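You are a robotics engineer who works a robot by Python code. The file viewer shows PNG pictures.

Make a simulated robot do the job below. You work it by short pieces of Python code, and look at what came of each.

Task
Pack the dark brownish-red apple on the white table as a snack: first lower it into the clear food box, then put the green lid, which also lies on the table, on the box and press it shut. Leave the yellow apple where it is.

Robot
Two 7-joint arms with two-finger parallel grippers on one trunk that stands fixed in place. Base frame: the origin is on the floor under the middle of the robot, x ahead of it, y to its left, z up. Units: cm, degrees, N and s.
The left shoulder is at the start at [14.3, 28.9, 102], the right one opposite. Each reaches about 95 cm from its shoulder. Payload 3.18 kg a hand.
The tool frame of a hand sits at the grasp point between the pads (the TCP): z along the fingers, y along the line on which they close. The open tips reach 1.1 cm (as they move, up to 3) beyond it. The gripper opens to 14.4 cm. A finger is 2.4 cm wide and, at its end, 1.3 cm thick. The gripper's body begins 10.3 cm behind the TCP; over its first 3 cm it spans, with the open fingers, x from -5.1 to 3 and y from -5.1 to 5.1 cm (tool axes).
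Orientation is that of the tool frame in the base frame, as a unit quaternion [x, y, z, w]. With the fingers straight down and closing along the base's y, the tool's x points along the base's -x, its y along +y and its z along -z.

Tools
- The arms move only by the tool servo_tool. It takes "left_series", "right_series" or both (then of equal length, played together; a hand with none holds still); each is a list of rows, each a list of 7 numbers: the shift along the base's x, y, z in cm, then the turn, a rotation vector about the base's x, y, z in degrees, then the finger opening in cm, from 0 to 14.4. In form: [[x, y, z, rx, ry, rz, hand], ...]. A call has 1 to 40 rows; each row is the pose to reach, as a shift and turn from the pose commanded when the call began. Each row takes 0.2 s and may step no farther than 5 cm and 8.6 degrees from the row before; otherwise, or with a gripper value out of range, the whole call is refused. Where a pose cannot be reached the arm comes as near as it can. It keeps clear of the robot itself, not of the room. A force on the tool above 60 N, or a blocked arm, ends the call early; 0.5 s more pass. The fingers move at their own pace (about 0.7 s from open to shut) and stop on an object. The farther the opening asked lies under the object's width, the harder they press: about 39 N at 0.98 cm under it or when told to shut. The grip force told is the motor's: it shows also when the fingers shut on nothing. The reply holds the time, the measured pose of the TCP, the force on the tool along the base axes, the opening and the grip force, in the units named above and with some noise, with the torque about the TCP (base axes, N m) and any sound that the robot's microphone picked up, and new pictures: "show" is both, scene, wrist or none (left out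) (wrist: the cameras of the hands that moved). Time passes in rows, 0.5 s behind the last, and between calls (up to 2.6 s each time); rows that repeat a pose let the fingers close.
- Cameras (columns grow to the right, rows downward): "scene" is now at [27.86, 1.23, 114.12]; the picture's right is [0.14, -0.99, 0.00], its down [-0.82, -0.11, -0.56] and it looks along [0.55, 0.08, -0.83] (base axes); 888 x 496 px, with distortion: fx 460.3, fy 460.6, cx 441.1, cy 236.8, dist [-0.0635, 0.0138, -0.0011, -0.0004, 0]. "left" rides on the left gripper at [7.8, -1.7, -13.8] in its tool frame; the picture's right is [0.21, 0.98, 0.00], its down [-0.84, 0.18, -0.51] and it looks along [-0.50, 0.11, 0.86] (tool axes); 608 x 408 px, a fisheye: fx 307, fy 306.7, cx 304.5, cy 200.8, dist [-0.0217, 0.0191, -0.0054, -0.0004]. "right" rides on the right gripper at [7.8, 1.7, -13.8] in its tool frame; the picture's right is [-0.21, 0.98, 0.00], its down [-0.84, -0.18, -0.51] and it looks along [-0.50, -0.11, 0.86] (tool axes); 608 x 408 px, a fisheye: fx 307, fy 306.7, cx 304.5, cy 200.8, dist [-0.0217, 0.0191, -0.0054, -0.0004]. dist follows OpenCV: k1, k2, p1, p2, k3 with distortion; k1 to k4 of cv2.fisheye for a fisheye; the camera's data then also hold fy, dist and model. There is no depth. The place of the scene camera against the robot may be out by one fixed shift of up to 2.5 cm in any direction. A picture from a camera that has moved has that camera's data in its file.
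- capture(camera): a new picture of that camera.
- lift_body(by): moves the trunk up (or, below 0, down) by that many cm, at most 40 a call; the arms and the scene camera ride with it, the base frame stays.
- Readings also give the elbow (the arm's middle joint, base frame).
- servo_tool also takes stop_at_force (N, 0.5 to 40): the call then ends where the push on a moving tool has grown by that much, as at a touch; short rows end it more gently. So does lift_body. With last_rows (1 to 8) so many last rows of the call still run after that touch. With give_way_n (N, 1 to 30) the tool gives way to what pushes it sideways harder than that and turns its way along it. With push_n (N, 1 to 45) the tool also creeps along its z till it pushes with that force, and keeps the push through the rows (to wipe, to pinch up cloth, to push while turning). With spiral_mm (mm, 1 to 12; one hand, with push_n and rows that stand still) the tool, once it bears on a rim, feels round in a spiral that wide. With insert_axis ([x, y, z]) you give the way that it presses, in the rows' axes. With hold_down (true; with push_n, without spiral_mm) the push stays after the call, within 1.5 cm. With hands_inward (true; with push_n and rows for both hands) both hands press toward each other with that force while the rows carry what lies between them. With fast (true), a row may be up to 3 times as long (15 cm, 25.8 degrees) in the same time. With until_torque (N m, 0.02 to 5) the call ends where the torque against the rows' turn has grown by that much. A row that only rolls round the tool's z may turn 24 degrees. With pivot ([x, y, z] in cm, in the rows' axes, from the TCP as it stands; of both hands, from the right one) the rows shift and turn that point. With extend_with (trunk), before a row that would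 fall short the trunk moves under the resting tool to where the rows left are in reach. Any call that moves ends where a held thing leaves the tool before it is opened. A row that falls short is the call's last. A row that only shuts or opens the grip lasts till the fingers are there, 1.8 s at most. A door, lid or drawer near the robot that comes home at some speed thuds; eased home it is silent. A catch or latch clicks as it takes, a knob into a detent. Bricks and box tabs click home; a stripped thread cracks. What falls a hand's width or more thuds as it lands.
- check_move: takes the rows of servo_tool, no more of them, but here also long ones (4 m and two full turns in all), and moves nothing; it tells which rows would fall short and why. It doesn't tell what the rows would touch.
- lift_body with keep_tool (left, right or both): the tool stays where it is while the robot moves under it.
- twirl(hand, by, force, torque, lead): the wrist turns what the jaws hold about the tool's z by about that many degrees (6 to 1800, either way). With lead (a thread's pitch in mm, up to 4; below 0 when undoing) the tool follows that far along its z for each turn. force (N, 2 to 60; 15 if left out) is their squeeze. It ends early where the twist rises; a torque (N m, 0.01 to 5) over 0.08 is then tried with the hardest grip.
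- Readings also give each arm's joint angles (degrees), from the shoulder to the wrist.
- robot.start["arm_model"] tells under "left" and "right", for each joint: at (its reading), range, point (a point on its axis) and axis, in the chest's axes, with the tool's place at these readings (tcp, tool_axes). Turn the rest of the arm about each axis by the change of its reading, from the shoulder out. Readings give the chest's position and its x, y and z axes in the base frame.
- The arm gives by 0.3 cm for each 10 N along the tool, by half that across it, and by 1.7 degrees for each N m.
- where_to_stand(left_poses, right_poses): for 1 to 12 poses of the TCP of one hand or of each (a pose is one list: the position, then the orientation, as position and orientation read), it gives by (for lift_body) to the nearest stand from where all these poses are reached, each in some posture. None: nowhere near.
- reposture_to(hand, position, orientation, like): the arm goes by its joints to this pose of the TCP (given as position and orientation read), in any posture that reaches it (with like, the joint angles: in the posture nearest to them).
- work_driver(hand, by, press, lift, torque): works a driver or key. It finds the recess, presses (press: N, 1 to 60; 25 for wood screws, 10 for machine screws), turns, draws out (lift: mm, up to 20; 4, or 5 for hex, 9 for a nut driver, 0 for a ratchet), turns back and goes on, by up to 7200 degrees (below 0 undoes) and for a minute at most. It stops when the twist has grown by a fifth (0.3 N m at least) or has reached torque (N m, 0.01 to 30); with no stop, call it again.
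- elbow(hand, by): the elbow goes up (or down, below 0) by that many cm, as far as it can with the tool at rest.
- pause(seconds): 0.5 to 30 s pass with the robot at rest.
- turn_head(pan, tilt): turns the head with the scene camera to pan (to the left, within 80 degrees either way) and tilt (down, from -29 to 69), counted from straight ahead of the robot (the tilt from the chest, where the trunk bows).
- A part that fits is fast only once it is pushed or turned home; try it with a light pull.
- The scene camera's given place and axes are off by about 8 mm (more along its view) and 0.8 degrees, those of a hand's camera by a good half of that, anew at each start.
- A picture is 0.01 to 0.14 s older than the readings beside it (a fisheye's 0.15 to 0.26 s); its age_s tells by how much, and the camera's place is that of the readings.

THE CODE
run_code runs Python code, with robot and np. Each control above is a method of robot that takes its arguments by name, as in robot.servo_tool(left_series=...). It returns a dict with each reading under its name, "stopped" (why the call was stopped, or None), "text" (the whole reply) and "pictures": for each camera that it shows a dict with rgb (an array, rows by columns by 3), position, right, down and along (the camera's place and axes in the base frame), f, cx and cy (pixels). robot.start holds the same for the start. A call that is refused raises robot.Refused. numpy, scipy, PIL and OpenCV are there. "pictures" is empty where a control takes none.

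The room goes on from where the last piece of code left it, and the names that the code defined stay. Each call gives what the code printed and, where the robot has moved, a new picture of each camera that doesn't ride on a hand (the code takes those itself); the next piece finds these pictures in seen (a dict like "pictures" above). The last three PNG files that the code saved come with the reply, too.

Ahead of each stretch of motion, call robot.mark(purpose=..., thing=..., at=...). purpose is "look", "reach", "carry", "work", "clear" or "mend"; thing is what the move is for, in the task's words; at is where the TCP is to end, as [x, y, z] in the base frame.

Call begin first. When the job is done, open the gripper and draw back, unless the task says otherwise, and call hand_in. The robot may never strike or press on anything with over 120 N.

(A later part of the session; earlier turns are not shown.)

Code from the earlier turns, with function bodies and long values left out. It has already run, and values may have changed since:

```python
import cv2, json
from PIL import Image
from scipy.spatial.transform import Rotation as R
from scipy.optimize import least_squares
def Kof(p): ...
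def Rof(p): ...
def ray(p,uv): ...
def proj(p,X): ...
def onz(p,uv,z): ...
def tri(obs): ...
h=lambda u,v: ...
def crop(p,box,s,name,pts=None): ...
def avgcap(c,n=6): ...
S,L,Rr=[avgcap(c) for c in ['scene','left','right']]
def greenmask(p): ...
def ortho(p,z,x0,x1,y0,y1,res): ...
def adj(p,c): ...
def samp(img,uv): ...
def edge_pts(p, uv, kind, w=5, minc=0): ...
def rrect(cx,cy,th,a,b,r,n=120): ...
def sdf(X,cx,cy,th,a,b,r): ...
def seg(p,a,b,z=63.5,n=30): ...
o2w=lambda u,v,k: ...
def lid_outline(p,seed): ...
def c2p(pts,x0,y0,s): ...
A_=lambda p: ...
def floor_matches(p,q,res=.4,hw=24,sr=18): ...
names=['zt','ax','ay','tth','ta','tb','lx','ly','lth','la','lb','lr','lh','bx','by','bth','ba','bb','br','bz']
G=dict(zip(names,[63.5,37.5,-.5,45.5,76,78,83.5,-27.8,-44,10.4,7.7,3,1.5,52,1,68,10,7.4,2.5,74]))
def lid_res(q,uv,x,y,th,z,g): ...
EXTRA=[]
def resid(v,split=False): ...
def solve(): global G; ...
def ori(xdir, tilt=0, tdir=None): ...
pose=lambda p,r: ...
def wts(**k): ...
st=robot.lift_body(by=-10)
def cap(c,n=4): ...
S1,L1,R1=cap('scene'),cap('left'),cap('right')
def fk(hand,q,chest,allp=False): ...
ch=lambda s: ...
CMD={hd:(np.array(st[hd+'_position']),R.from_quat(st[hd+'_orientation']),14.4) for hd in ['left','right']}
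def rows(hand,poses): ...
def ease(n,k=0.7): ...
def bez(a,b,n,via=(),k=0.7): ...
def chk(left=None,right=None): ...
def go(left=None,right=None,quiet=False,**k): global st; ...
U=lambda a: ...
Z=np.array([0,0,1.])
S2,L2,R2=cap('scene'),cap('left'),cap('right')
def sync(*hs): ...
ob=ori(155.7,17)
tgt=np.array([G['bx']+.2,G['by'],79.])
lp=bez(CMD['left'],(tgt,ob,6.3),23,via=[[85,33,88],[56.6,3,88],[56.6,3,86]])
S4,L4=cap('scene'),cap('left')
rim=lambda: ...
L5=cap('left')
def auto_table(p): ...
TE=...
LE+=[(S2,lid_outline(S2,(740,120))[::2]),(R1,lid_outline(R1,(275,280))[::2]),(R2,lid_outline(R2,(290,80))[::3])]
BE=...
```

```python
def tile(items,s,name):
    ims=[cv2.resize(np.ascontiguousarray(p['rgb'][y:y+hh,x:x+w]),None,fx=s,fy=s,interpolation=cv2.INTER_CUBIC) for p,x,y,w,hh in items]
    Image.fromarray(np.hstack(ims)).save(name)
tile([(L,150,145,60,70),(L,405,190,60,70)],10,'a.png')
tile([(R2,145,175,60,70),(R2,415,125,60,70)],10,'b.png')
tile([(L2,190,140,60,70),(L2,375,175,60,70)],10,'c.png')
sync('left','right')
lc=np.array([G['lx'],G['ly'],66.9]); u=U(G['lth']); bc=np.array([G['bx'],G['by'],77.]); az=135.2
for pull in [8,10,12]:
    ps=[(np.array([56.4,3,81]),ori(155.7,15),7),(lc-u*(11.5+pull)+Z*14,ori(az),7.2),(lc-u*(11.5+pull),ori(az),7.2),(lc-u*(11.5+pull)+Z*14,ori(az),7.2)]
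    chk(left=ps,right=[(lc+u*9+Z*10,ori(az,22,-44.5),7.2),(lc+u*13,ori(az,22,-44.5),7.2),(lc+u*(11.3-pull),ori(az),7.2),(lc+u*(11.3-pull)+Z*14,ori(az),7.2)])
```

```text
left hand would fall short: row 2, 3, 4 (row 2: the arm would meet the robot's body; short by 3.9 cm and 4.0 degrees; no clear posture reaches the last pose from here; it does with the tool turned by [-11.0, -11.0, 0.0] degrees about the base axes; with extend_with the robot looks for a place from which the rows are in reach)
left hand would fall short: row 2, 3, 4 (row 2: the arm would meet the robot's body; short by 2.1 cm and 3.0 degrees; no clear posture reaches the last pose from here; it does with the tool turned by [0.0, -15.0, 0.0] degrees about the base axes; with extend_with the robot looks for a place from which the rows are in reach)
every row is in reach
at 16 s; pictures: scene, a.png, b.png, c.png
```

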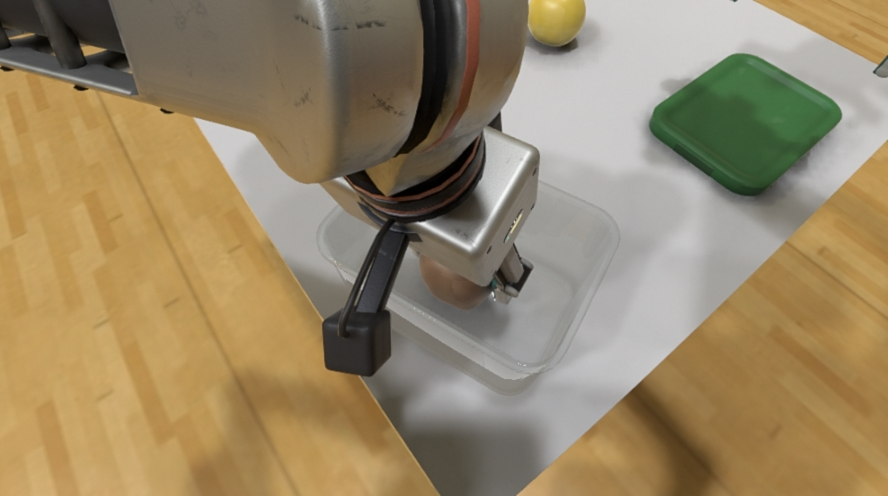

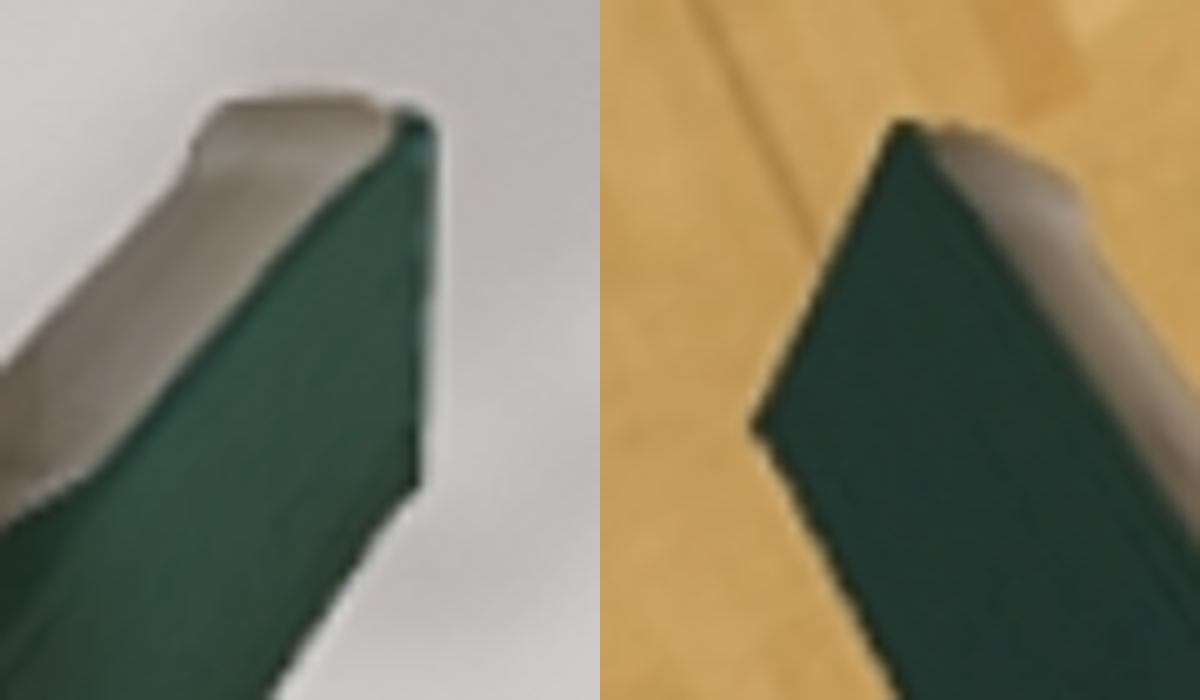

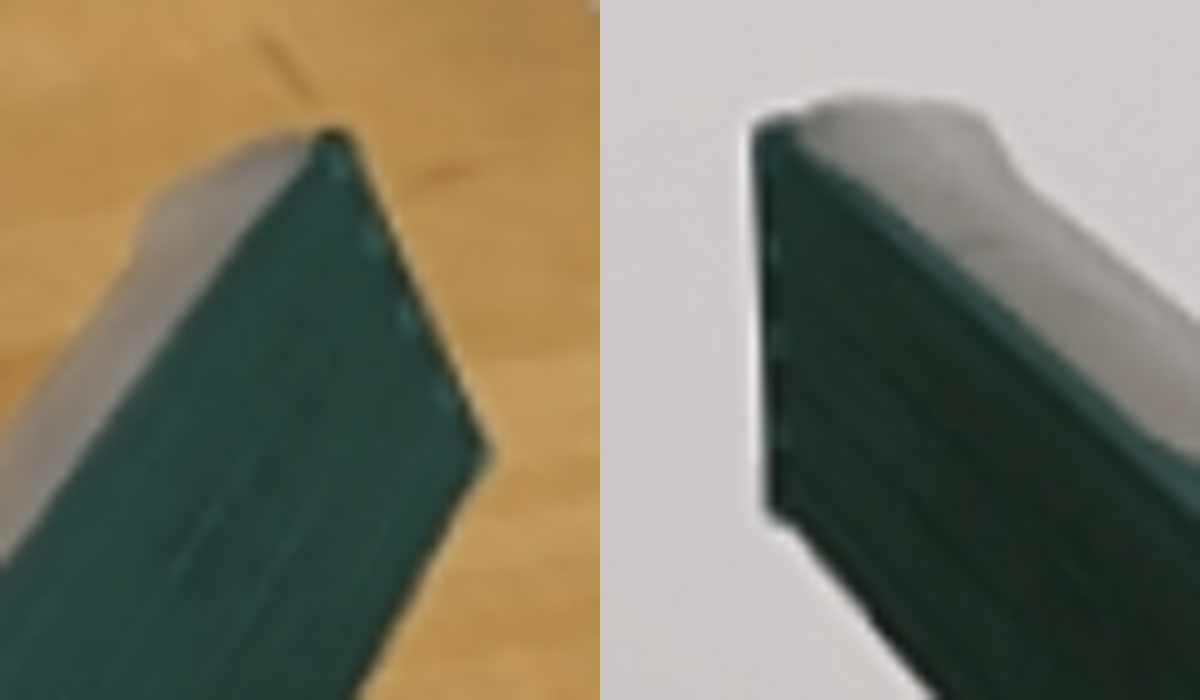

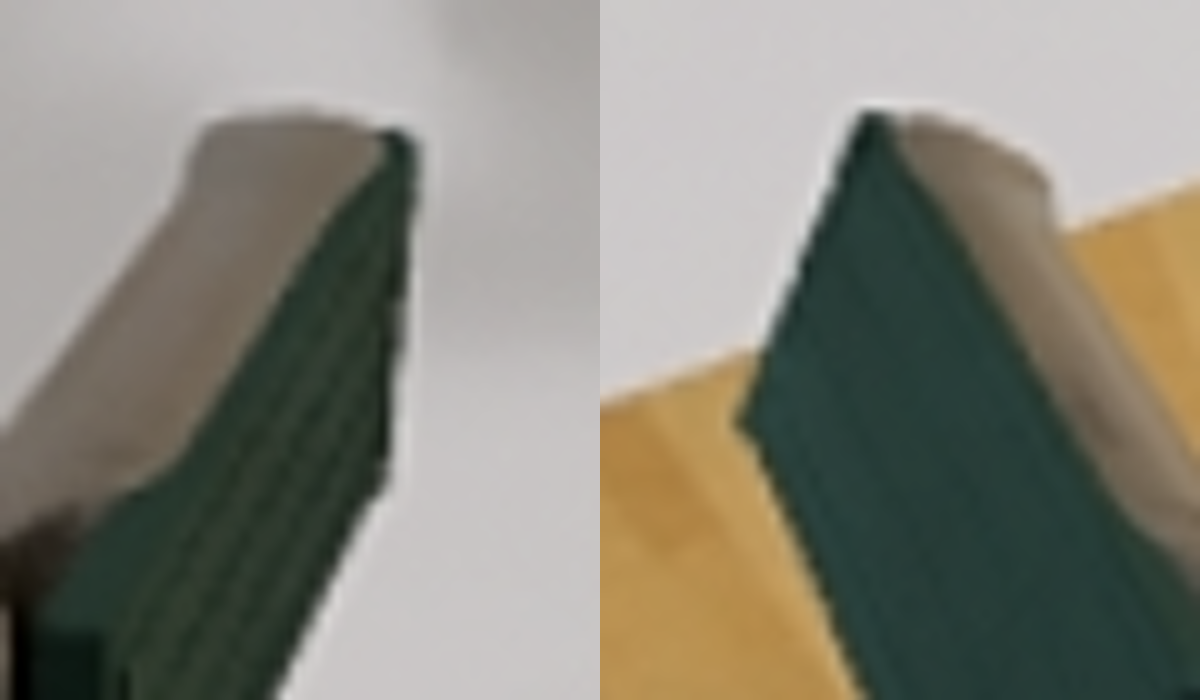

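```python
def toolcam(p,pos,quat):
    r=R.from_quat(quat).inv(); q=dict(p); q['position']=r.apply(p['position']-pos)
    for k in ['right','down','along']: q[k]=r.apply(p[k])
    return q
TL=toolcam(L,robot.start['left_position'],robot.start['left_orientation']); TR=toolcam(Rr,robot.start['right_position'],robot.start['right_orientation'])
print(TL['position'],TR['position'])
pl=np.vstack([c2p([(436,120),(419,488)],150,145,10),c2p([(292,119),(149,428)],405,190,10)])
pr=np.vstack([c2p([(347,125),(495,455)],145,175,10),c2p([(152,121),(168,520)],415,125,10)])
def pads(op,w,z): return np.array([[w,-op/2,z],[-w,-op/2,z],[w,op/2,z],[-w,op/2,z]])
names+=['pw','pz']; G.update(pw=1.2,pz=1.1)
EXTRA[:]=[lambda A,g:(proj(A(TL),pads(14.39,g['pw'],g['pz']))-pl).ravel()*1.5,lambda A,g:(proj(A(TR),pads(14.37,g['pw'],g['pz']))-pr).ravel()*1.5,lambda A,g:(g['pz']-1.1)/.15]
solve()
for op,pp in [(10.43,np.vstack([c2p([(420,143),(385,482)],190,140,10),c2p([(262,110),(133,422)],375,175,10)]))]:
    s=least_squares(lambda v:(proj(A_(TL),pads(v[1],G['pw'],v[0]))-pp).ravel(),[2,op]); print(op,s.x,s.fun)
s=least_squares(lambda v:(proj(A_(TL),pads(v[1],G['pw'],v[0]))[[0,2]]-c2p([(527,311),(748,352)],0,0,2)).ravel(),[2,7]); print(s.x,s.fun)
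lc=np.array([G['lx'],G['ly'],67.2]); u=U(G['lth']); bc=np.array([G['bx'],G['by'],77.]); az=G['lth']+180
def both(c,a,tl=8,tr=0,hl=11.4): return (c+U(a)*hl,ori(a,tl),7.),(c-U(a)*hl,ori(a,-tr),7.)
for pull,tl,tr in [(10,8,0),(11,8,3),(12,6,4)]:
    W=[both(lc-u*pull+Z*12,az,tl,tr),both(lc-u*pull,az,tl,tr),both(lc-u*pull+Z*14,az,tl,tr),both((lc-u*pull+bc)/2+Z*10,az-35,tl,tr),both(bc+Z*4,65.5,tl,tr),both(bc-Z*2,65.5,tl,tr)]
    chk([(np.array([56.4,3,81]),ori(155.7,15),7)]+[w[0] for w in W],[(lc+u*13+Z*3,ori(az,20),7.2),(lc+u*12.5,ori(az,20),7.2)]+[w[1] for w in W[1:]])
```

```text
[  7.79  -1.77 -13.72] [  7.84   1.64 -13.95]
{'scene': array([-0.49, -0.15,  0.13, -0.85, -0.92, -0.4 ]), 'left': array([-0.48, -0.17,  0.18, -0.45, -0.34, -1.06]), 'right': array([-0.14, -0.14,  0.22,  0.1 ,  0.6 , -0.16])}
{'zt': (64.2, 0.08), 'ax': (37.73, 0.03), 'ay': (0.33, 0.04), 'tth': (44.73, 0.04), 'ta': (75.41, 0.06), 'tb': (79.02, 0.09), 'lx': (83.09, 0.04), 'ly': (-27.77, 0.05), 'lth': (-44.84, 0.2), 'la': (10.22, 0.05), 'lb': (7.42, 0.03), 'lr': (2.95, 0.1), 'lh': (2.38, 0.08), 'bx': (56.36, 0.04), 'by': (2.81, 0.03), 'bth': (65.49, 0.19), 'ba': (9.6, 0.02), 'bb': (7.25, 0.03), 'br': (2.7, 0.09), 'bz': (74.39, 0.07), 'pw': (1.2, 0.02), 'pz': (0.57, 0.09)}
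{'prior': 1.21, 'T0scene0': 0.18, 'T1scene1': 0.05, 'T2scene2': 0.17, 'T3scene3': 0.11, 'T4left0': 0.37, 'T5left2': 0.3, 'T6left3': 0.57, 'T7right0': 0.33, 'T8right1': 0.14, 'T9right2': 0.18, 'T10right3': 0.11, 'T11scene0': 0.29, 'T12scene1': 0.22, 'T13scene2': 0.86, 'T14scene3': 0.5, 'T15scene0': 0.37, 'T16scene1': 0.12, 'T17scene2': 0.16, 'T18scene3': 0.13, 'T19left0': 0.19, 'T20left0': 0.13, 'T21left2': 0.69, 'T22left3': 2.02, 'T23left0': 0.11, 'T24left1': 0.12, 'T25left2': 0.31, 'T26left3': 0.73, 'T27left0': 0.07, 'T28left1': 0.3, 'T29left2': 0.38, 'T30left3': 0.63, 'T31right0': 0.33, 'T32right1': 0.33, 'T33right2': 0.54, 'T34right3': 1.2, 'T35right1': 0.48, 'T36right3': 0.45, 'L0': 0.22, 'L1': 0.22, 'L2': 0.31, 'L3': 0.4, 'L4': 0.53, 'L5': 0.61, 'L6': 1.16, 'B0': 0.85, 'B1': 1.44, 'B2': 0.79, 'B3': 0.72, 'B4': 1.11, 'B5': 0.86, 'F0': 1.05, 'F1': 0.64, 'F2': 0.44, 'E0': 0.89, 'E1': 0.8, 'E2': 3.56}
10.43 [ 1.9  10.48] [ 0.21 -1.13  0.01  0.34 -0.13  0.26  0.1   0.44]
[2.4 6.9] [-0.6  -0.55 -0.93  0.71]
every row is in reach
every row is in reach
every row is in reach
at 16 s; pictures: scene
```

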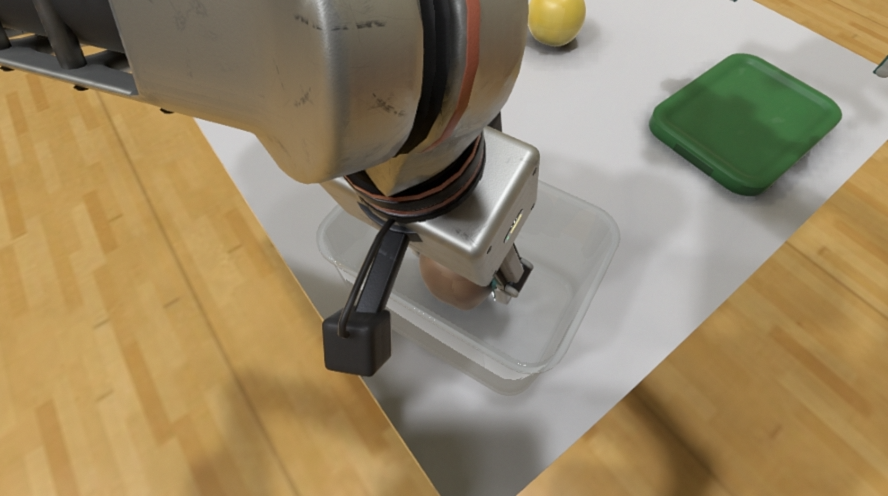

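```python
sync('left','right')
p0,r0,_=CMD['left']
end=np.array([57.3,1.8,80.5])
lp=[(p0,r0,9.0)]+bez((p0,r0,9.0),(end,ori(153,14),9.0),7,via=[p0+Z*8])
robot.mark(purpose='clear',thing='dark brownish-red apple',at=[float(x) for x in end])
go(lp)
L6=cap('left'); crop(L6,(0,0,608,408),2,'a.png',proj(A_(L6),rim()))
```

```text
clock: 18.2
left_position: [57.4, 1.8, 80.52]
left_orientation: [0.231, 0.966, -0.027, 0.117]
left_wrist_force: [0.5, -1.3, 0.0]
left_ft_torque: [0.04, -0.01, -0.03]
left_opening: 8.94
left_finger_force: 0.0
left_joint angles: [152.2, 19.0, -80.5, 116.1, 131.5, -112.8, 108.2]
left_elbow: [54.4, 37.69, 100.13]
right_position: [83.14, -27.82, 77.36]
right_orientation: [0.369, 0.91, -0.072, 0.175]
right_wrist_force: [-0.1, -0.1, -0.4]
right_ft_torque: [-0.03, -0.03, 0.0]
right_opening: 14.38
right_finger_force: 0.1
right_joint angles: [151.5, 30.4, -95.4, 79.8, -139.7, 115.6, -126.5]
right_elbow: [52.22, -44.62, 98.25]
left joints allow a turn about the tool's z of: [310.0, -70.0]
trunk travel left (down, up): [-0.8, 36.2]
chest position: [18.82, 0.02, 93.01]
chest axes: [[0.6589, 0.0, -0.7522], [0.0, 1.0, 0.0], [0.7522, 0.0, 0.6589]]
head pan, tilt: [7.8, 56.2]
at 18 s; pictures: scene, a.png
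```

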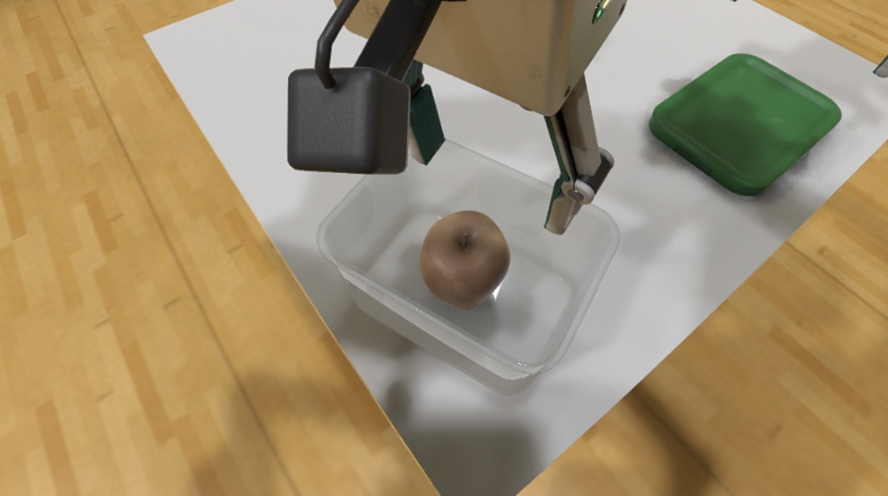

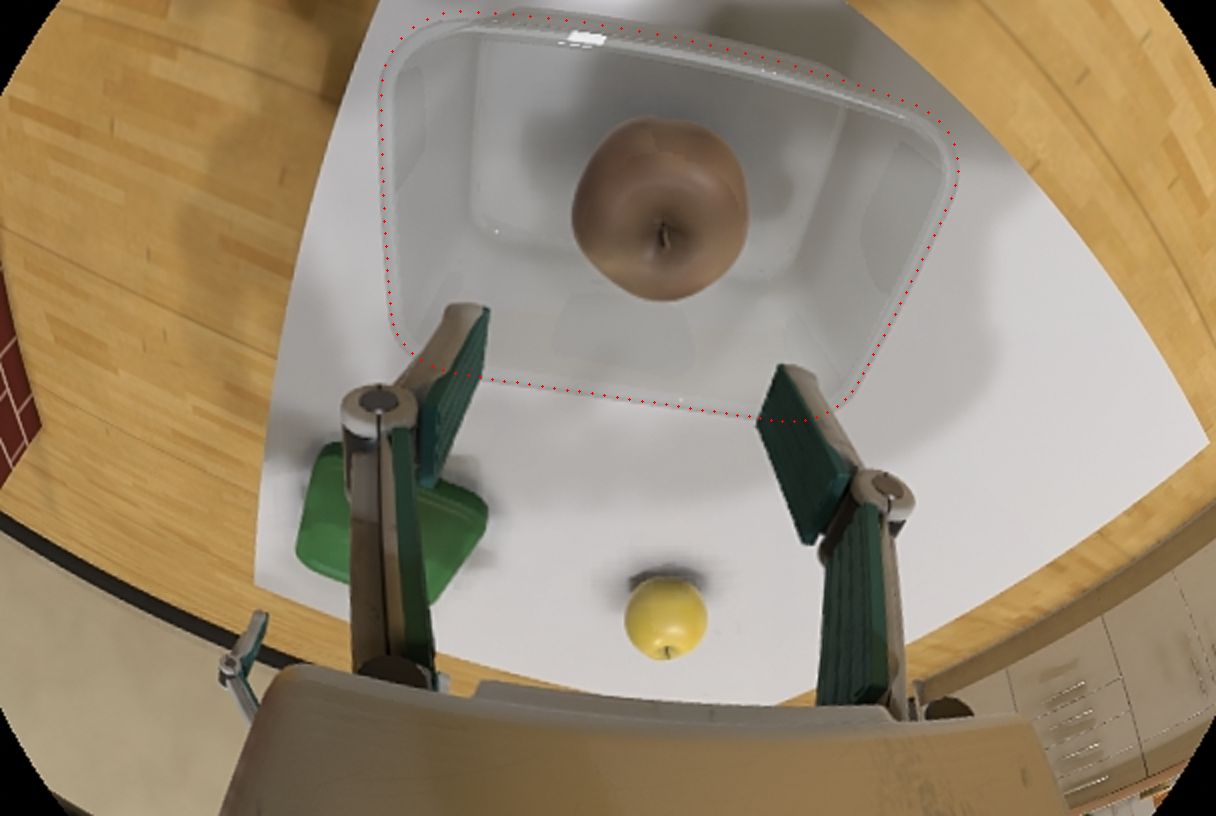

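```python
sync('left','right')
lc=np.array([G['lx'],G['ly'],0]); u=U(G['lth']); az=G['lth']+180
Lw=(lc-u*23.5+Z*68.2,ori(az,8),7.0); Rw=(lc+u*12.4+Z*68.3,ori(az,20),7.0)
lp=bez(CMD['left'],Lw,12,via=[Lw[0]+Z*14,Lw[0]+Z*9]); rp=bez(CMD['right'],Rw,12,via=[Rw[0]+Z*6])
for p,r,g in lp:
    T=r.apply([[x,y,2.9] for x in(-1.2,1.2) for y in(-g/2-1.4,g/2+1.4)])+p
    print(p,round(sdf(T,G['bx'],G['by'],G['bth'],G['ba'],G['bb'],G['br']).min(),1),round(T[:,2].min()-G['bz'],1))
chk(lp,rp)
robot.mark(purpose='reach',thing='green lid',at=[float(x) for x in Rw[0]-Z])
go(lp,rp)
S7,L7,R7=cap('scene'),cap('left'),cap('right')
lidpts=lambda x,y,th,z:np.c_[rrect(x,y,th,G['la'],G['lb'],G['lr']),np.full(120,z)]
crop(L7,(0,0,608,408),2,'a.png',proj(A_(L7),lidpts(G['lx'],G['ly'],G['lth'],G['zt'])));crop(R7,(0,0,608,408),2,'b.png',proj(A_(R7),lidpts(G['lx'],G['ly'],G['lth'],G['zt']+2.13)))
```

```text
[58.41  0.35 80.69] -4.5 3.2
[59.89 -1.78 80.83] -2.2 3.3
[61.53 -4.15 80.78] 0.4 3.3
[63.08 -6.38 80.41] 2.9 2.9
[64.36 -8.22 79.61] 4.9 2.1
[65.3  -9.57 78.37] 6.4 0.9
[ 65.9  -10.44  76.72] 7.2 -0.8
[ 66.23 -10.91  74.79] 7.5 -2.7
[ 66.37 -11.12  72.75] 7.6 -4.7
[ 66.42 -11.18  70.82] 7.5 -6.6
[ 66.43 -11.2   69.23] 7.4 -8.2
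[ 66.43 -11.2   68.2 ] 7.3 -9.2
every row is in reach
clock: 21.2
left_position: [66.18, -11.41, 67.99]
left_orientation: [0.383, 0.921, -0.027, 0.066]
left_wrist_force: [0.1, -0.9, -0.3]
left_ft_torque: [-0.01, 0.02, 0.0]
left_opening: 7.16
left_finger_force: 0.1
left_joint angles: [133.2, -3.2, -80.8, 80.1, 114.5, -112.2, 73.3]
left_elbow: [56.14, 23.67, 88.58]
right_position: [92.0, -36.65, 68.31]
right_orientation: [0.375, 0.911, -0.066, 0.16]
right_wrist_force: [1.2, 0.7, -0.3]
right_ft_torque: [0.02, 0.01, 0.04]
right_opening: 6.99
right_finger_force: 0.0
right_joint angles: [140.7, 26.1, -93.8, 51.2, -135.8, 98.8, -139.0]
right_elbow: [54.04, -41.83, 92.61]
left joints allow a turn about the tool's z of: [200.0, -110.0]
right joints allow a turn about the tool's z of: [320.0, -40.0]
trunk travel left (down, up): [-0.8, 36.2]
chest position: [18.77, 0.08, 92.99]
chest axes: [[0.6605, 0.0, -0.7509], [0.0, 1.0, -0.0001], [0.7509, 0.0, 0.6605]]
head pan, tilt: [7.8, 56.2]
at 21 s; pictures: scene, a.png, b.png
```

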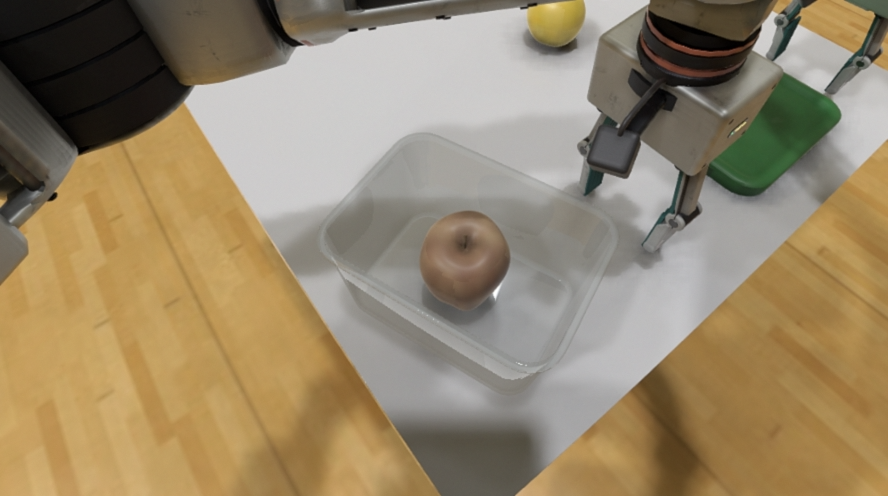

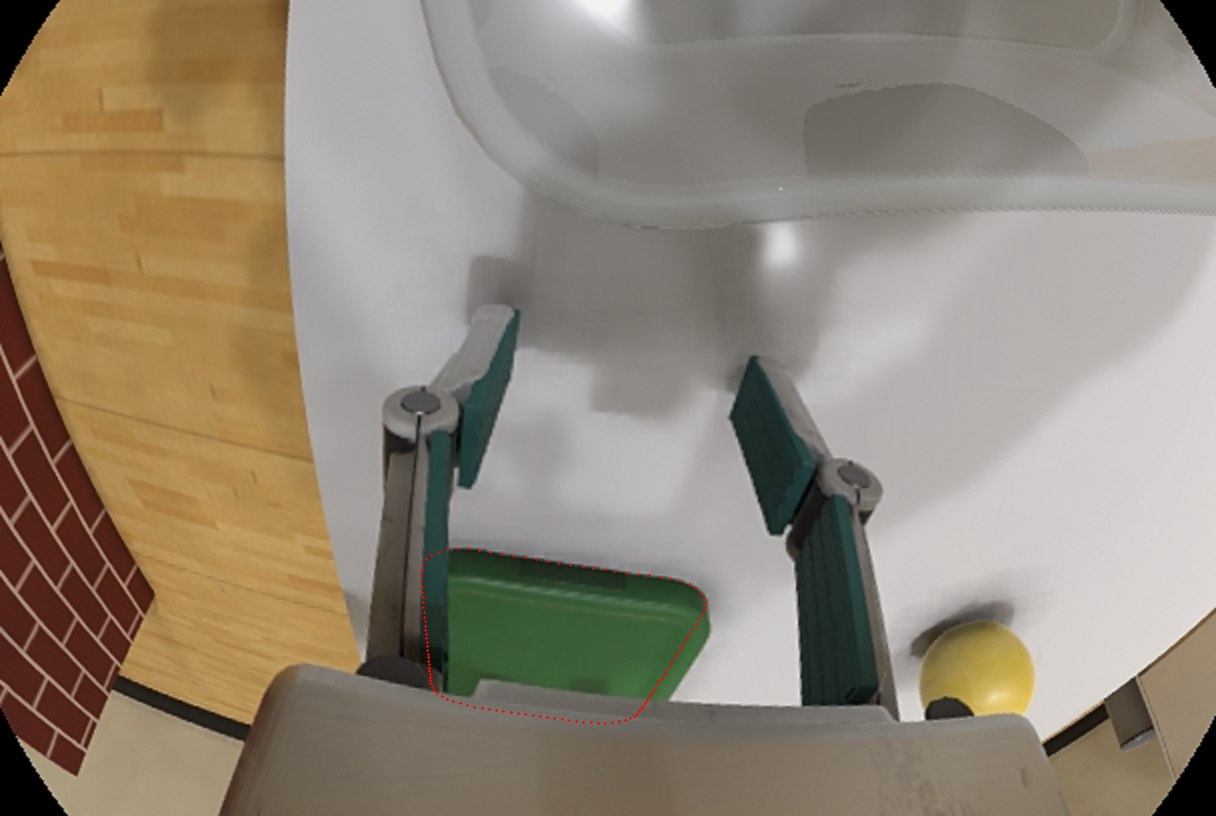

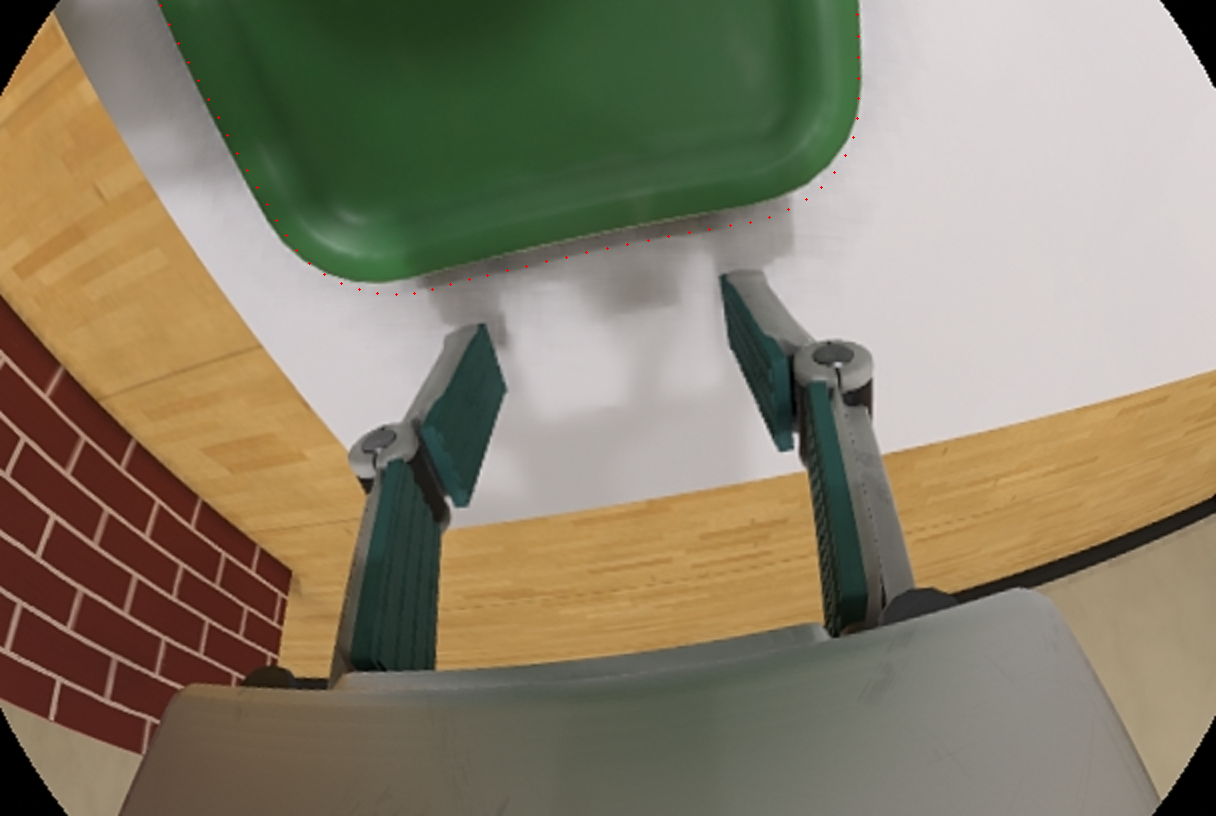

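```python
names+=['hs','bev']; G.update(hs=1.7,bev=.4)
def lid_res(q,uv,x,y,th,z,g):
    ds=[sdf(onz(q,uv,z+hh),x,y,th,g['la'],g['lb'],g['lr'])+o for hh,o in [(0,0),(g['hs']/3,0),(2*g['hs']/3,0),(g['hs'],0),(g['lh'],g['bev'])]]
    return np.min(ds,0)*q['f']/np.linalg.norm(onz(q,uv,z)-q['position'],axis=1)
def white_side(p,pts,d=5):
    ok=[]
    for q in pts:
        ring=q+d*np.array([[np.cos(a),np.sin(a)] for a in np.linspace(0,2*np.pi,16,endpoint=False)])
        c=np.stack([samp(p['f32'][...,k],ring) for k in range(3)],1)
        w=(np.ptp(c,axis=1)<20)&(c.mean(1)>120); gr=(c[:,1]>c[:,0]+10)&(c[:,1]>c[:,2]+10)
        ok.append(w.sum()>=6 and gr.sum()>=5)
    return pts[np.array(ok)]
LE+=[(R7,lid_outline(R7,(290,60))[::4]),(L7,white_side(L7,lid_outline(L7,(290,320)))[::2])]
for p in [L6,L7,R7,S7]: TE+=auto_table(p)
EXTRA.append(lambda A,g:[(g['bev']-.4)/.2])
solve()
crop(L7,(200,260,370,360),7,'a.png',LE[-1][1])
for T,pp in [(TL,[(520,311),(514,374),(752,355),(729,415)]),(TR,[(484,323),(507,388),(720,275),(726,343)])]:
    s=least_squares(lambda v:(proj(A_(T),pads(v[1],G['pw'],v[0]))-c2p(pp,0,0,2)).ravel(),[2,7]); print(s.x,s.fun)
```

```text
{'scene': array([-0.59, -0.24,  0.12, -0.78, -0.96, -0.34]), 'left': array([-0.36, -0.1 ,  0.16, -0.48, -0.35, -1.02]), 'right': array([-0.01, -0.08,  0.19,  0.09,  0.62, -0.04])}
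{'zt': (64.12, 0.08), 'ax': (37.72, 0.03), 'ay': (0.32, 0.03), 'tth': (44.79, 0.03), 'ta': (75.34, 0.06), 'tb': (78.71, 0.07), 'lx': (82.86, 0.03), 'ly': (-27.55, 0.03), 'lth': (-44.84, 0.16), 'la': (9.97, 0.03), 'lb': (7.42, 0.03), 'lr': (2.9, 0.08), 'lh': (2.7, 0.07), 'bx': (56.34, 0.04), 'by': (2.8, 0.03), 'bth': (65.58, 0.18), 'ba': (9.6, 0.02), 'bb': (7.23, 0.03), 'br': (2.7, 0.08), 'bz': (74.34, 0.07), 'pw': (1.2, 0.02), 'pz': (0.63, 0.09), 'hs': (2.16, 0.1), 'bev': (0.27, 0.06)}
{'prior': 1.16, 'T0scene0': 0.16, 'T1scene1': 0.04, 'T2scene2': 0.26, 'T3scene3': 0.15, 'T4left0': 0.29, 'T5left2': 0.4, 'T6left3': 0.4, 'T7right0': 0.2, 'T8right1': 0.2, 'T9right2': 0.09, 'T10right3': 0.16, 'T11scene0': 0.25, 'T12scene1': 0.2, 'T13scene2': 0.83, 'T14scene3': 0.28, 'T15scene0': 0.3, 'T16scene1': 0.11, 'T17scene2': 0.11, 'T18scene3': 0.39, 'T19left0': 0.16, 'T20left0': 0.38, 'T21left2': 0.67, 'T22left3': 2.24, 'T23left0': 0.1, 'T24left1': 0.24, 'T25left2': 0.53, 'T26left3': 0.9, 'T27left0': 0.06, 'T28left1': 0.42, 'T29left2': 0.19, 'T30left3': 0.2, 'T31right0': 0.26, 'T32right1': 0.37, 'T33right2': 0.75, 'T34right3': 1.17, 'T35right1': 0.37, 'T36right3': 1.65, 'T37left0': 0.2, 'T38left1': 0.42, 'T39left2': 1.57, 'T40left3': 1.17, 'T41left1': 0.76, 'T42left2': 1.27, 'T43right1': 0.15, 'T44right3': 0.86, 'T45scene0': 0.41, 'T46scene1': 0.06, 'T47scene3': 0.28, 'L0': 0.26, 'L1': 0.22, 'L2': 0.37, 'L3': 0.29, 'L4': 0.66, 'L5': 1.16, 'L6': 1.78, 'L7': 0.59, 'L8': 0.47, 'B0': 0.84, 'B1': 1.43, 'B2': 0.66, 'B3': 0.73, 'B4': 1.01, 'B5': 0.91, 'F0': 1.06, 'F1': 0.64, 'F2': 0.43, 'E0': 1.04, 'E1': 0.61, 'E2': 3.15, 'E3': 0.64}
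[2.59 7.24] [ 0.58 -1.53 -1.74  1.26 -0.77 -0.78 -0.48  0.82]
[2.5  7.06] [ 0.37 -1.16  0.11  0.26 -0.77 -0.99  1.57  1.43]
at 21 s; pictures: a.png
```

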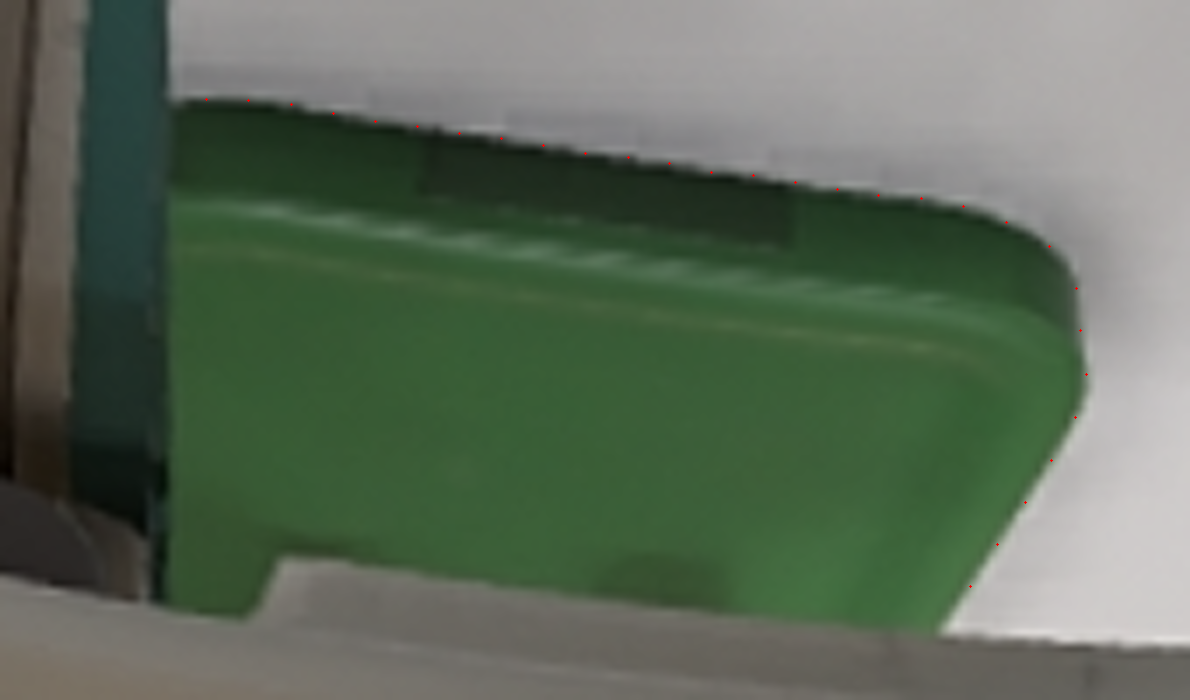

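```python
sync('left','right')
lc=np.array([G['lx'],G['ly'],0]); u=U(G['lth']); az=G['lth']+180
Le=(lc-u*23.3+Z*67.2,ori(az,8),7.0)
Rm=(lc+u*11.2+Z*67.45,ori(az,19),7.0); Re=(lc+Z*67.3,ori(az,-3),7.0)
rp=bez(CMD['right'],Rm,3,via=[lc+u*12.4+Z*67.5],k=0)+bez(Rm,Re,15,k=.4)
lp=bez(CMD['left'],Le,18)
chk(lp,rp)
robot.mark(purpose='work',thing='green lid',at=[float(x) for x in Re[0]])
go(lp,rp)
S8,L8,R8=cap('scene'),cap('left'),cap('right')
crop(L8,(0,0,608,408),2,'a.png');crop(R8,(0,0,608,408),2,'b.png')
```

```text
every row is in reach
clock: 25.4
left_position: [66.57, -10.91, 67.4]
left_orientation: [0.381, 0.922, -0.028, 0.064]
left_wrist_force: [-0.2, 0.5, -0.8]
left_ft_torque: [-0.01, -0.04, 0.01]
left_opening: 7.16
left_finger_force: 0.0
left_joint angles: [132.1, -2.8, -80.0, 80.0, 113.8, -112.9, 73.3]
left_elbow: [56.22, 24.24, 87.71]
right_position: [82.81, -27.64, 67.36]
right_orientation: [0.383, 0.923, 0.008, -0.024]
right_wrist_force: [0.4, -0.2, 0.2]
right_ft_torque: [0.01, -0.03, 0.0]
right_opening: 6.99
right_finger_force: 0.1
right_joint angles: [140.0, 28.6, -90.3, 60.6, -122.8, 111.5, -139.2]
right_elbow: [53.5, -43.48, 91.93]
left joints allow a turn about the tool's z of: [220.0, -110.0]
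right joints allow a turn about the tool's z of: [330.0, -30.0]
trunk travel left (down, up): [-0.8, 36.2]
chest position: [18.89, -0.01, 92.86]
chest axes: [[0.6572, 0.0, -0.7537], [0.0, 1.0, 0.0001], [0.7537, 0.0, 0.6572]]
head pan, tilt: [7.8, 56.2]
at 25 s; pictures: scene, a.png, b.png
```

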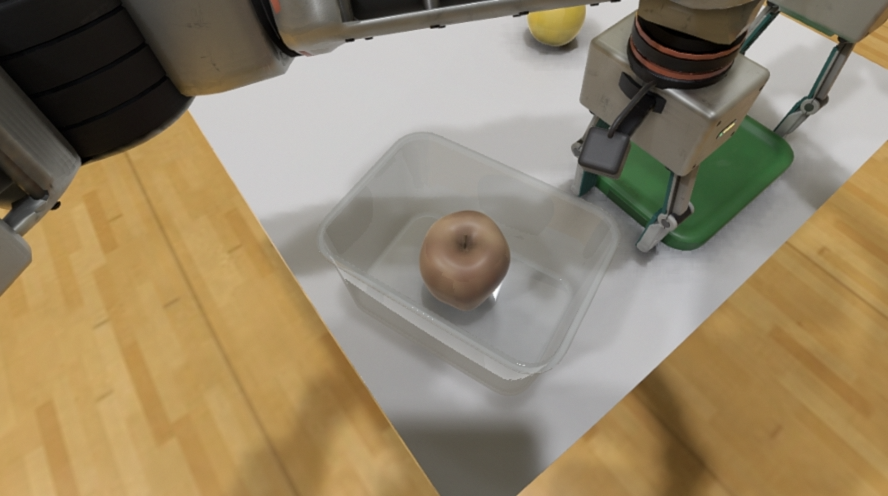

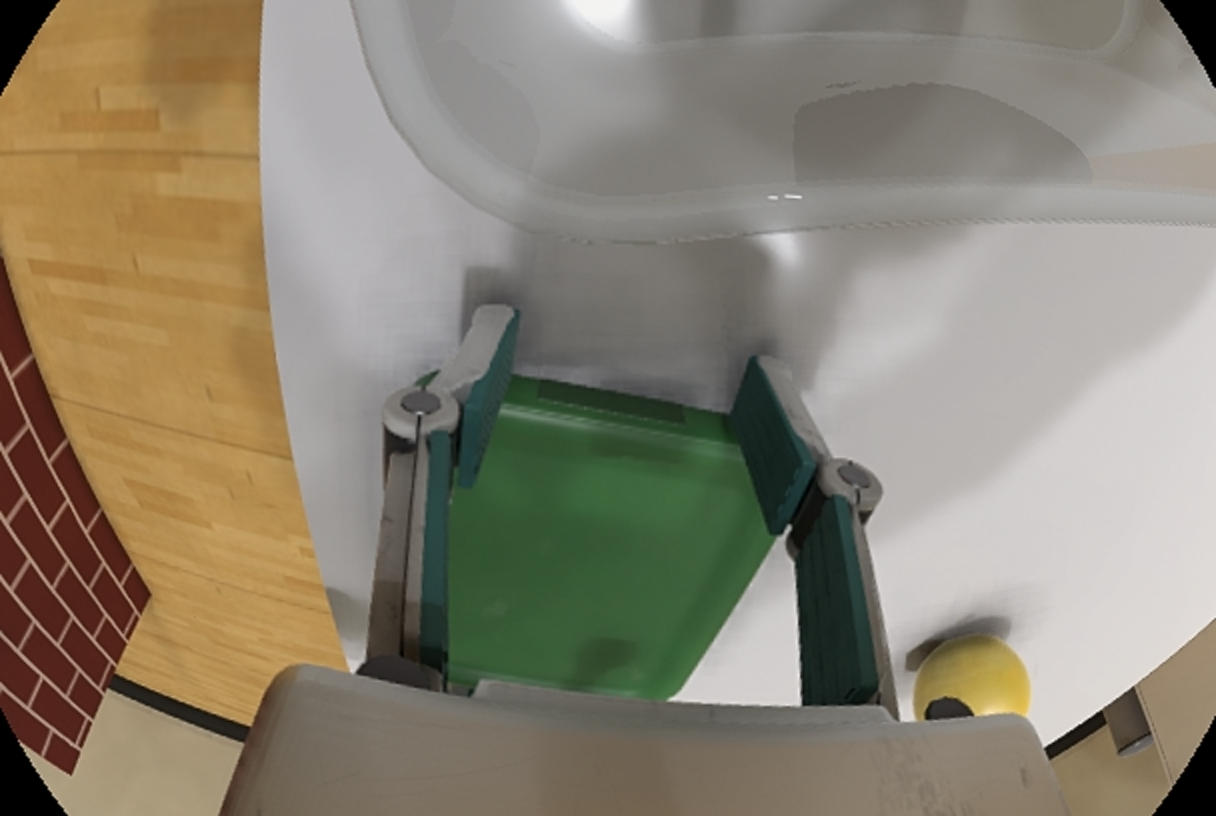

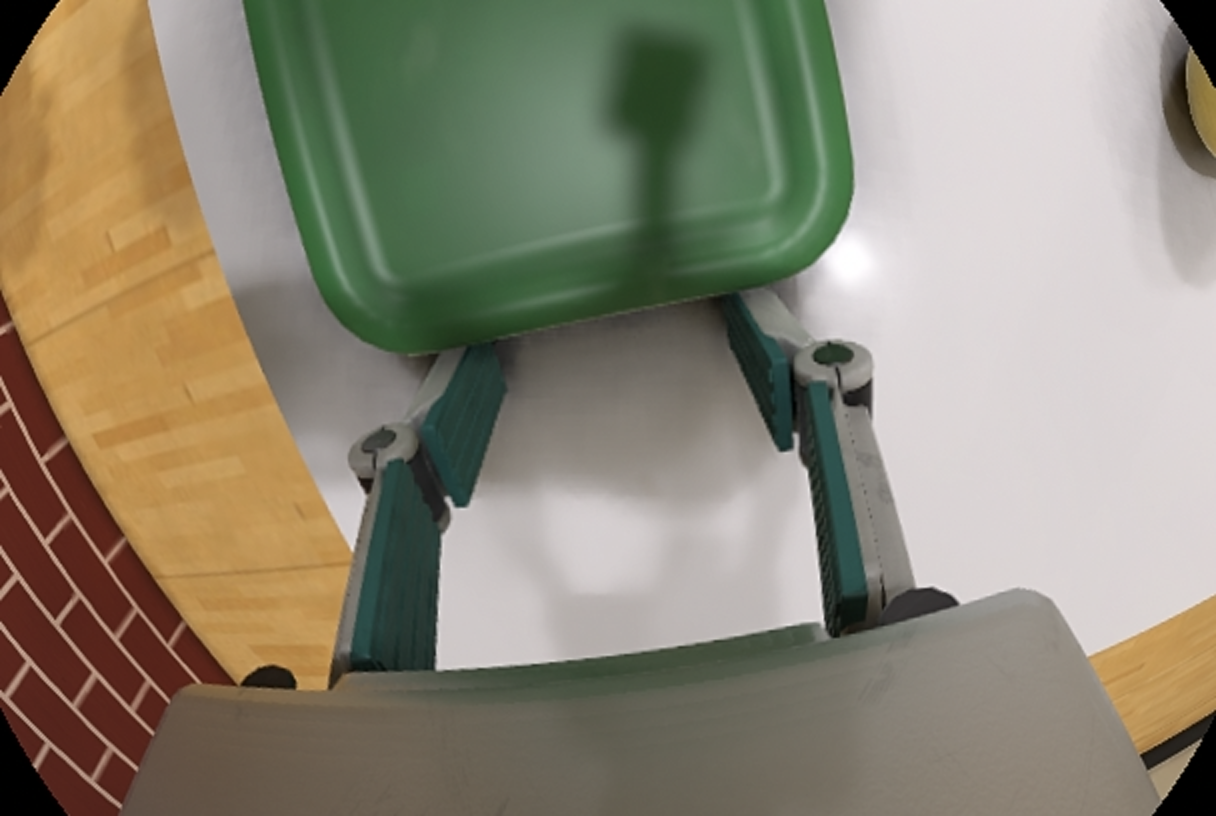

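```python
def in_frame(q,c,r):
    o=dict(q); ri=r.inv(); o['position']=ri.apply(q['position']-c)
    for k in ['right','down','along']: o[k]=ri.apply(q[k])
    return o
def lidR(v): return R.from_euler('ZYX',[v[3],v[4],v[5]],degrees=True)
def fit_lid(obs,v0,sig=(5,5,5,10,5,5)):
    v0=np.array(v0,float)
    def f(v): return np.concatenate([lid_res(in_frame(A_(p),v[:3],lidR(v)),uv,0,0,0,0,G) for p,uv in obs]+[(v-v0)/sig])
    s=least_squares(f,v0,loss='soft_l1'); return s.x,np.sqrt(np.diag(np.linalg.inv(s.jac.T@s.jac))),round(float(np.sqrt(np.mean(s.fun**2))),2)
O8=[(S8,white_side(S8,lid_outline(S8,(730,185)))),(L8,white_side(L8,lid_outline(L8,(300,270)))),(R8,white_side(R8,lid_outline(R8,(300,135))))]
c0=lc-u*11.3
for o in [[k] for k in O8]+[O8]: print([len(k[1]) for k in o],fit_lid(o,[c0[0],c0[1],G['zt'],az,0,0],(5,5,.01,10,.01,.01)))
sync('left','right')
def tips(hd):
    return R.from_quat(st[hd+'_orientation']).apply(pads(st[hd+'_opening'],1.2,2.52))+st[hd+'_position']
v8=fit_lid(O8,[c0[0],c0[1],G['zt'],az,0,0],(5,5,.01,10,.01,.01))[0]
for hd in ['left','right']: print(lidR(v8).inv().apply(tips(hd)-v8[:3]))
```

```text
[20] (array([ 75.02, -19.62,  64.13, 134.86,   0.  ,  -0.  ]), array([0.04, 0.05, 0.01, 0.42, 0.01, 0.01]), 0.3)
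[26] (array([ 74.62, -19.41,  64.12, 136.75,   0.  ,   0.  ]), array([0.48, 0.46, 0.01, 0.33, 0.01, 0.01]), 0.04)
[90] (array([ 74.77, -19.6 ,  64.39, 134.13,   0.  ,   0.  ]), array([0.02, 0.04, 0.02, 0.3 , 0.01, 0.01]), 2.8)
[20, 26, 90] (array([ 74.77, -19.72,  64.32, 135.3 ,   0.  ,   0.  ]), array([0.02, 0.02, 0.02, 0.2 , 0.01, 0.01]), 1.95)
[[12.88  3.09  0.43]
 [10.5   3.1   0.76]
 [12.85 -4.07  0.41]
 [10.47 -4.06  0.74]]
[[ -9.94   3.47   0.6 ]
 [-12.33   3.49   0.47]
 [ -9.98  -3.52   0.57]
 [-12.38  -3.5    0.45]]
at 25 s; pictures: none, as the robot has not moved
```

```python
crop(R8,(100,0,450,200),4,'a.png',O8[2][1])
v=fit_lid([O8[2]],[c0[0],c0[1],G['zt'],az,0,0],(5,5,1,10,.01,.01)); print(v)
v=fit_lid([O8[2]],[c0[0],c0[1],G['zt'],az,0,0],(5,5,1,10,3,3)); print(v)
print(fit_lid([LE[7]],[G['lx'],G['ly'],G['zt'],az,0,0],(5,5,1,10,3,3)))
print(fit_lid([LE[5]],[G['lx'],G['ly'],G['zt'],az,0,0],(5,5,1,10,3,3)))
print(toolcam(R8,st['right_position'],st['right_orientation'])['position'],toolcam(L8,st['left_position'],st['left_orientation'])['position'])
crop(L8,(190,140,410,360),5,'b.png',O8[1][1])
```

```text
(array([ 74.76, -19.54,  64.44, 133.75,   0.  ,   0.  ]), array([0.02, 0.04, 0.02, 0.27, 0.01, 0.01]), 0.51)
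(array([ 74.72, -19.65,  64.22, 134.73,   2.58,  -0.05]), array([0.08, 0.04, 0.07, 0.3 , 0.55, 2.93]), 0.13)
(array([ 82.86, -27.4 ,  64.1 , 134.48,   1.23,   1.09]), array([0.12, 0.13, 0.16, 1.12, 1.6 , 1.74]), 0.26)
(array([ 82.8 , -27.46,  64.16, 134.9 ,   2.92,   0.  ]), array([0.07, 0.07, 0.05, 0.25, 0.73, 0.57]), 0.34)
[  7.96   1.58 -13.94] [  7.64  -1.84 -13.8 ]
at 25 s; pictures: a.png, b.png
```

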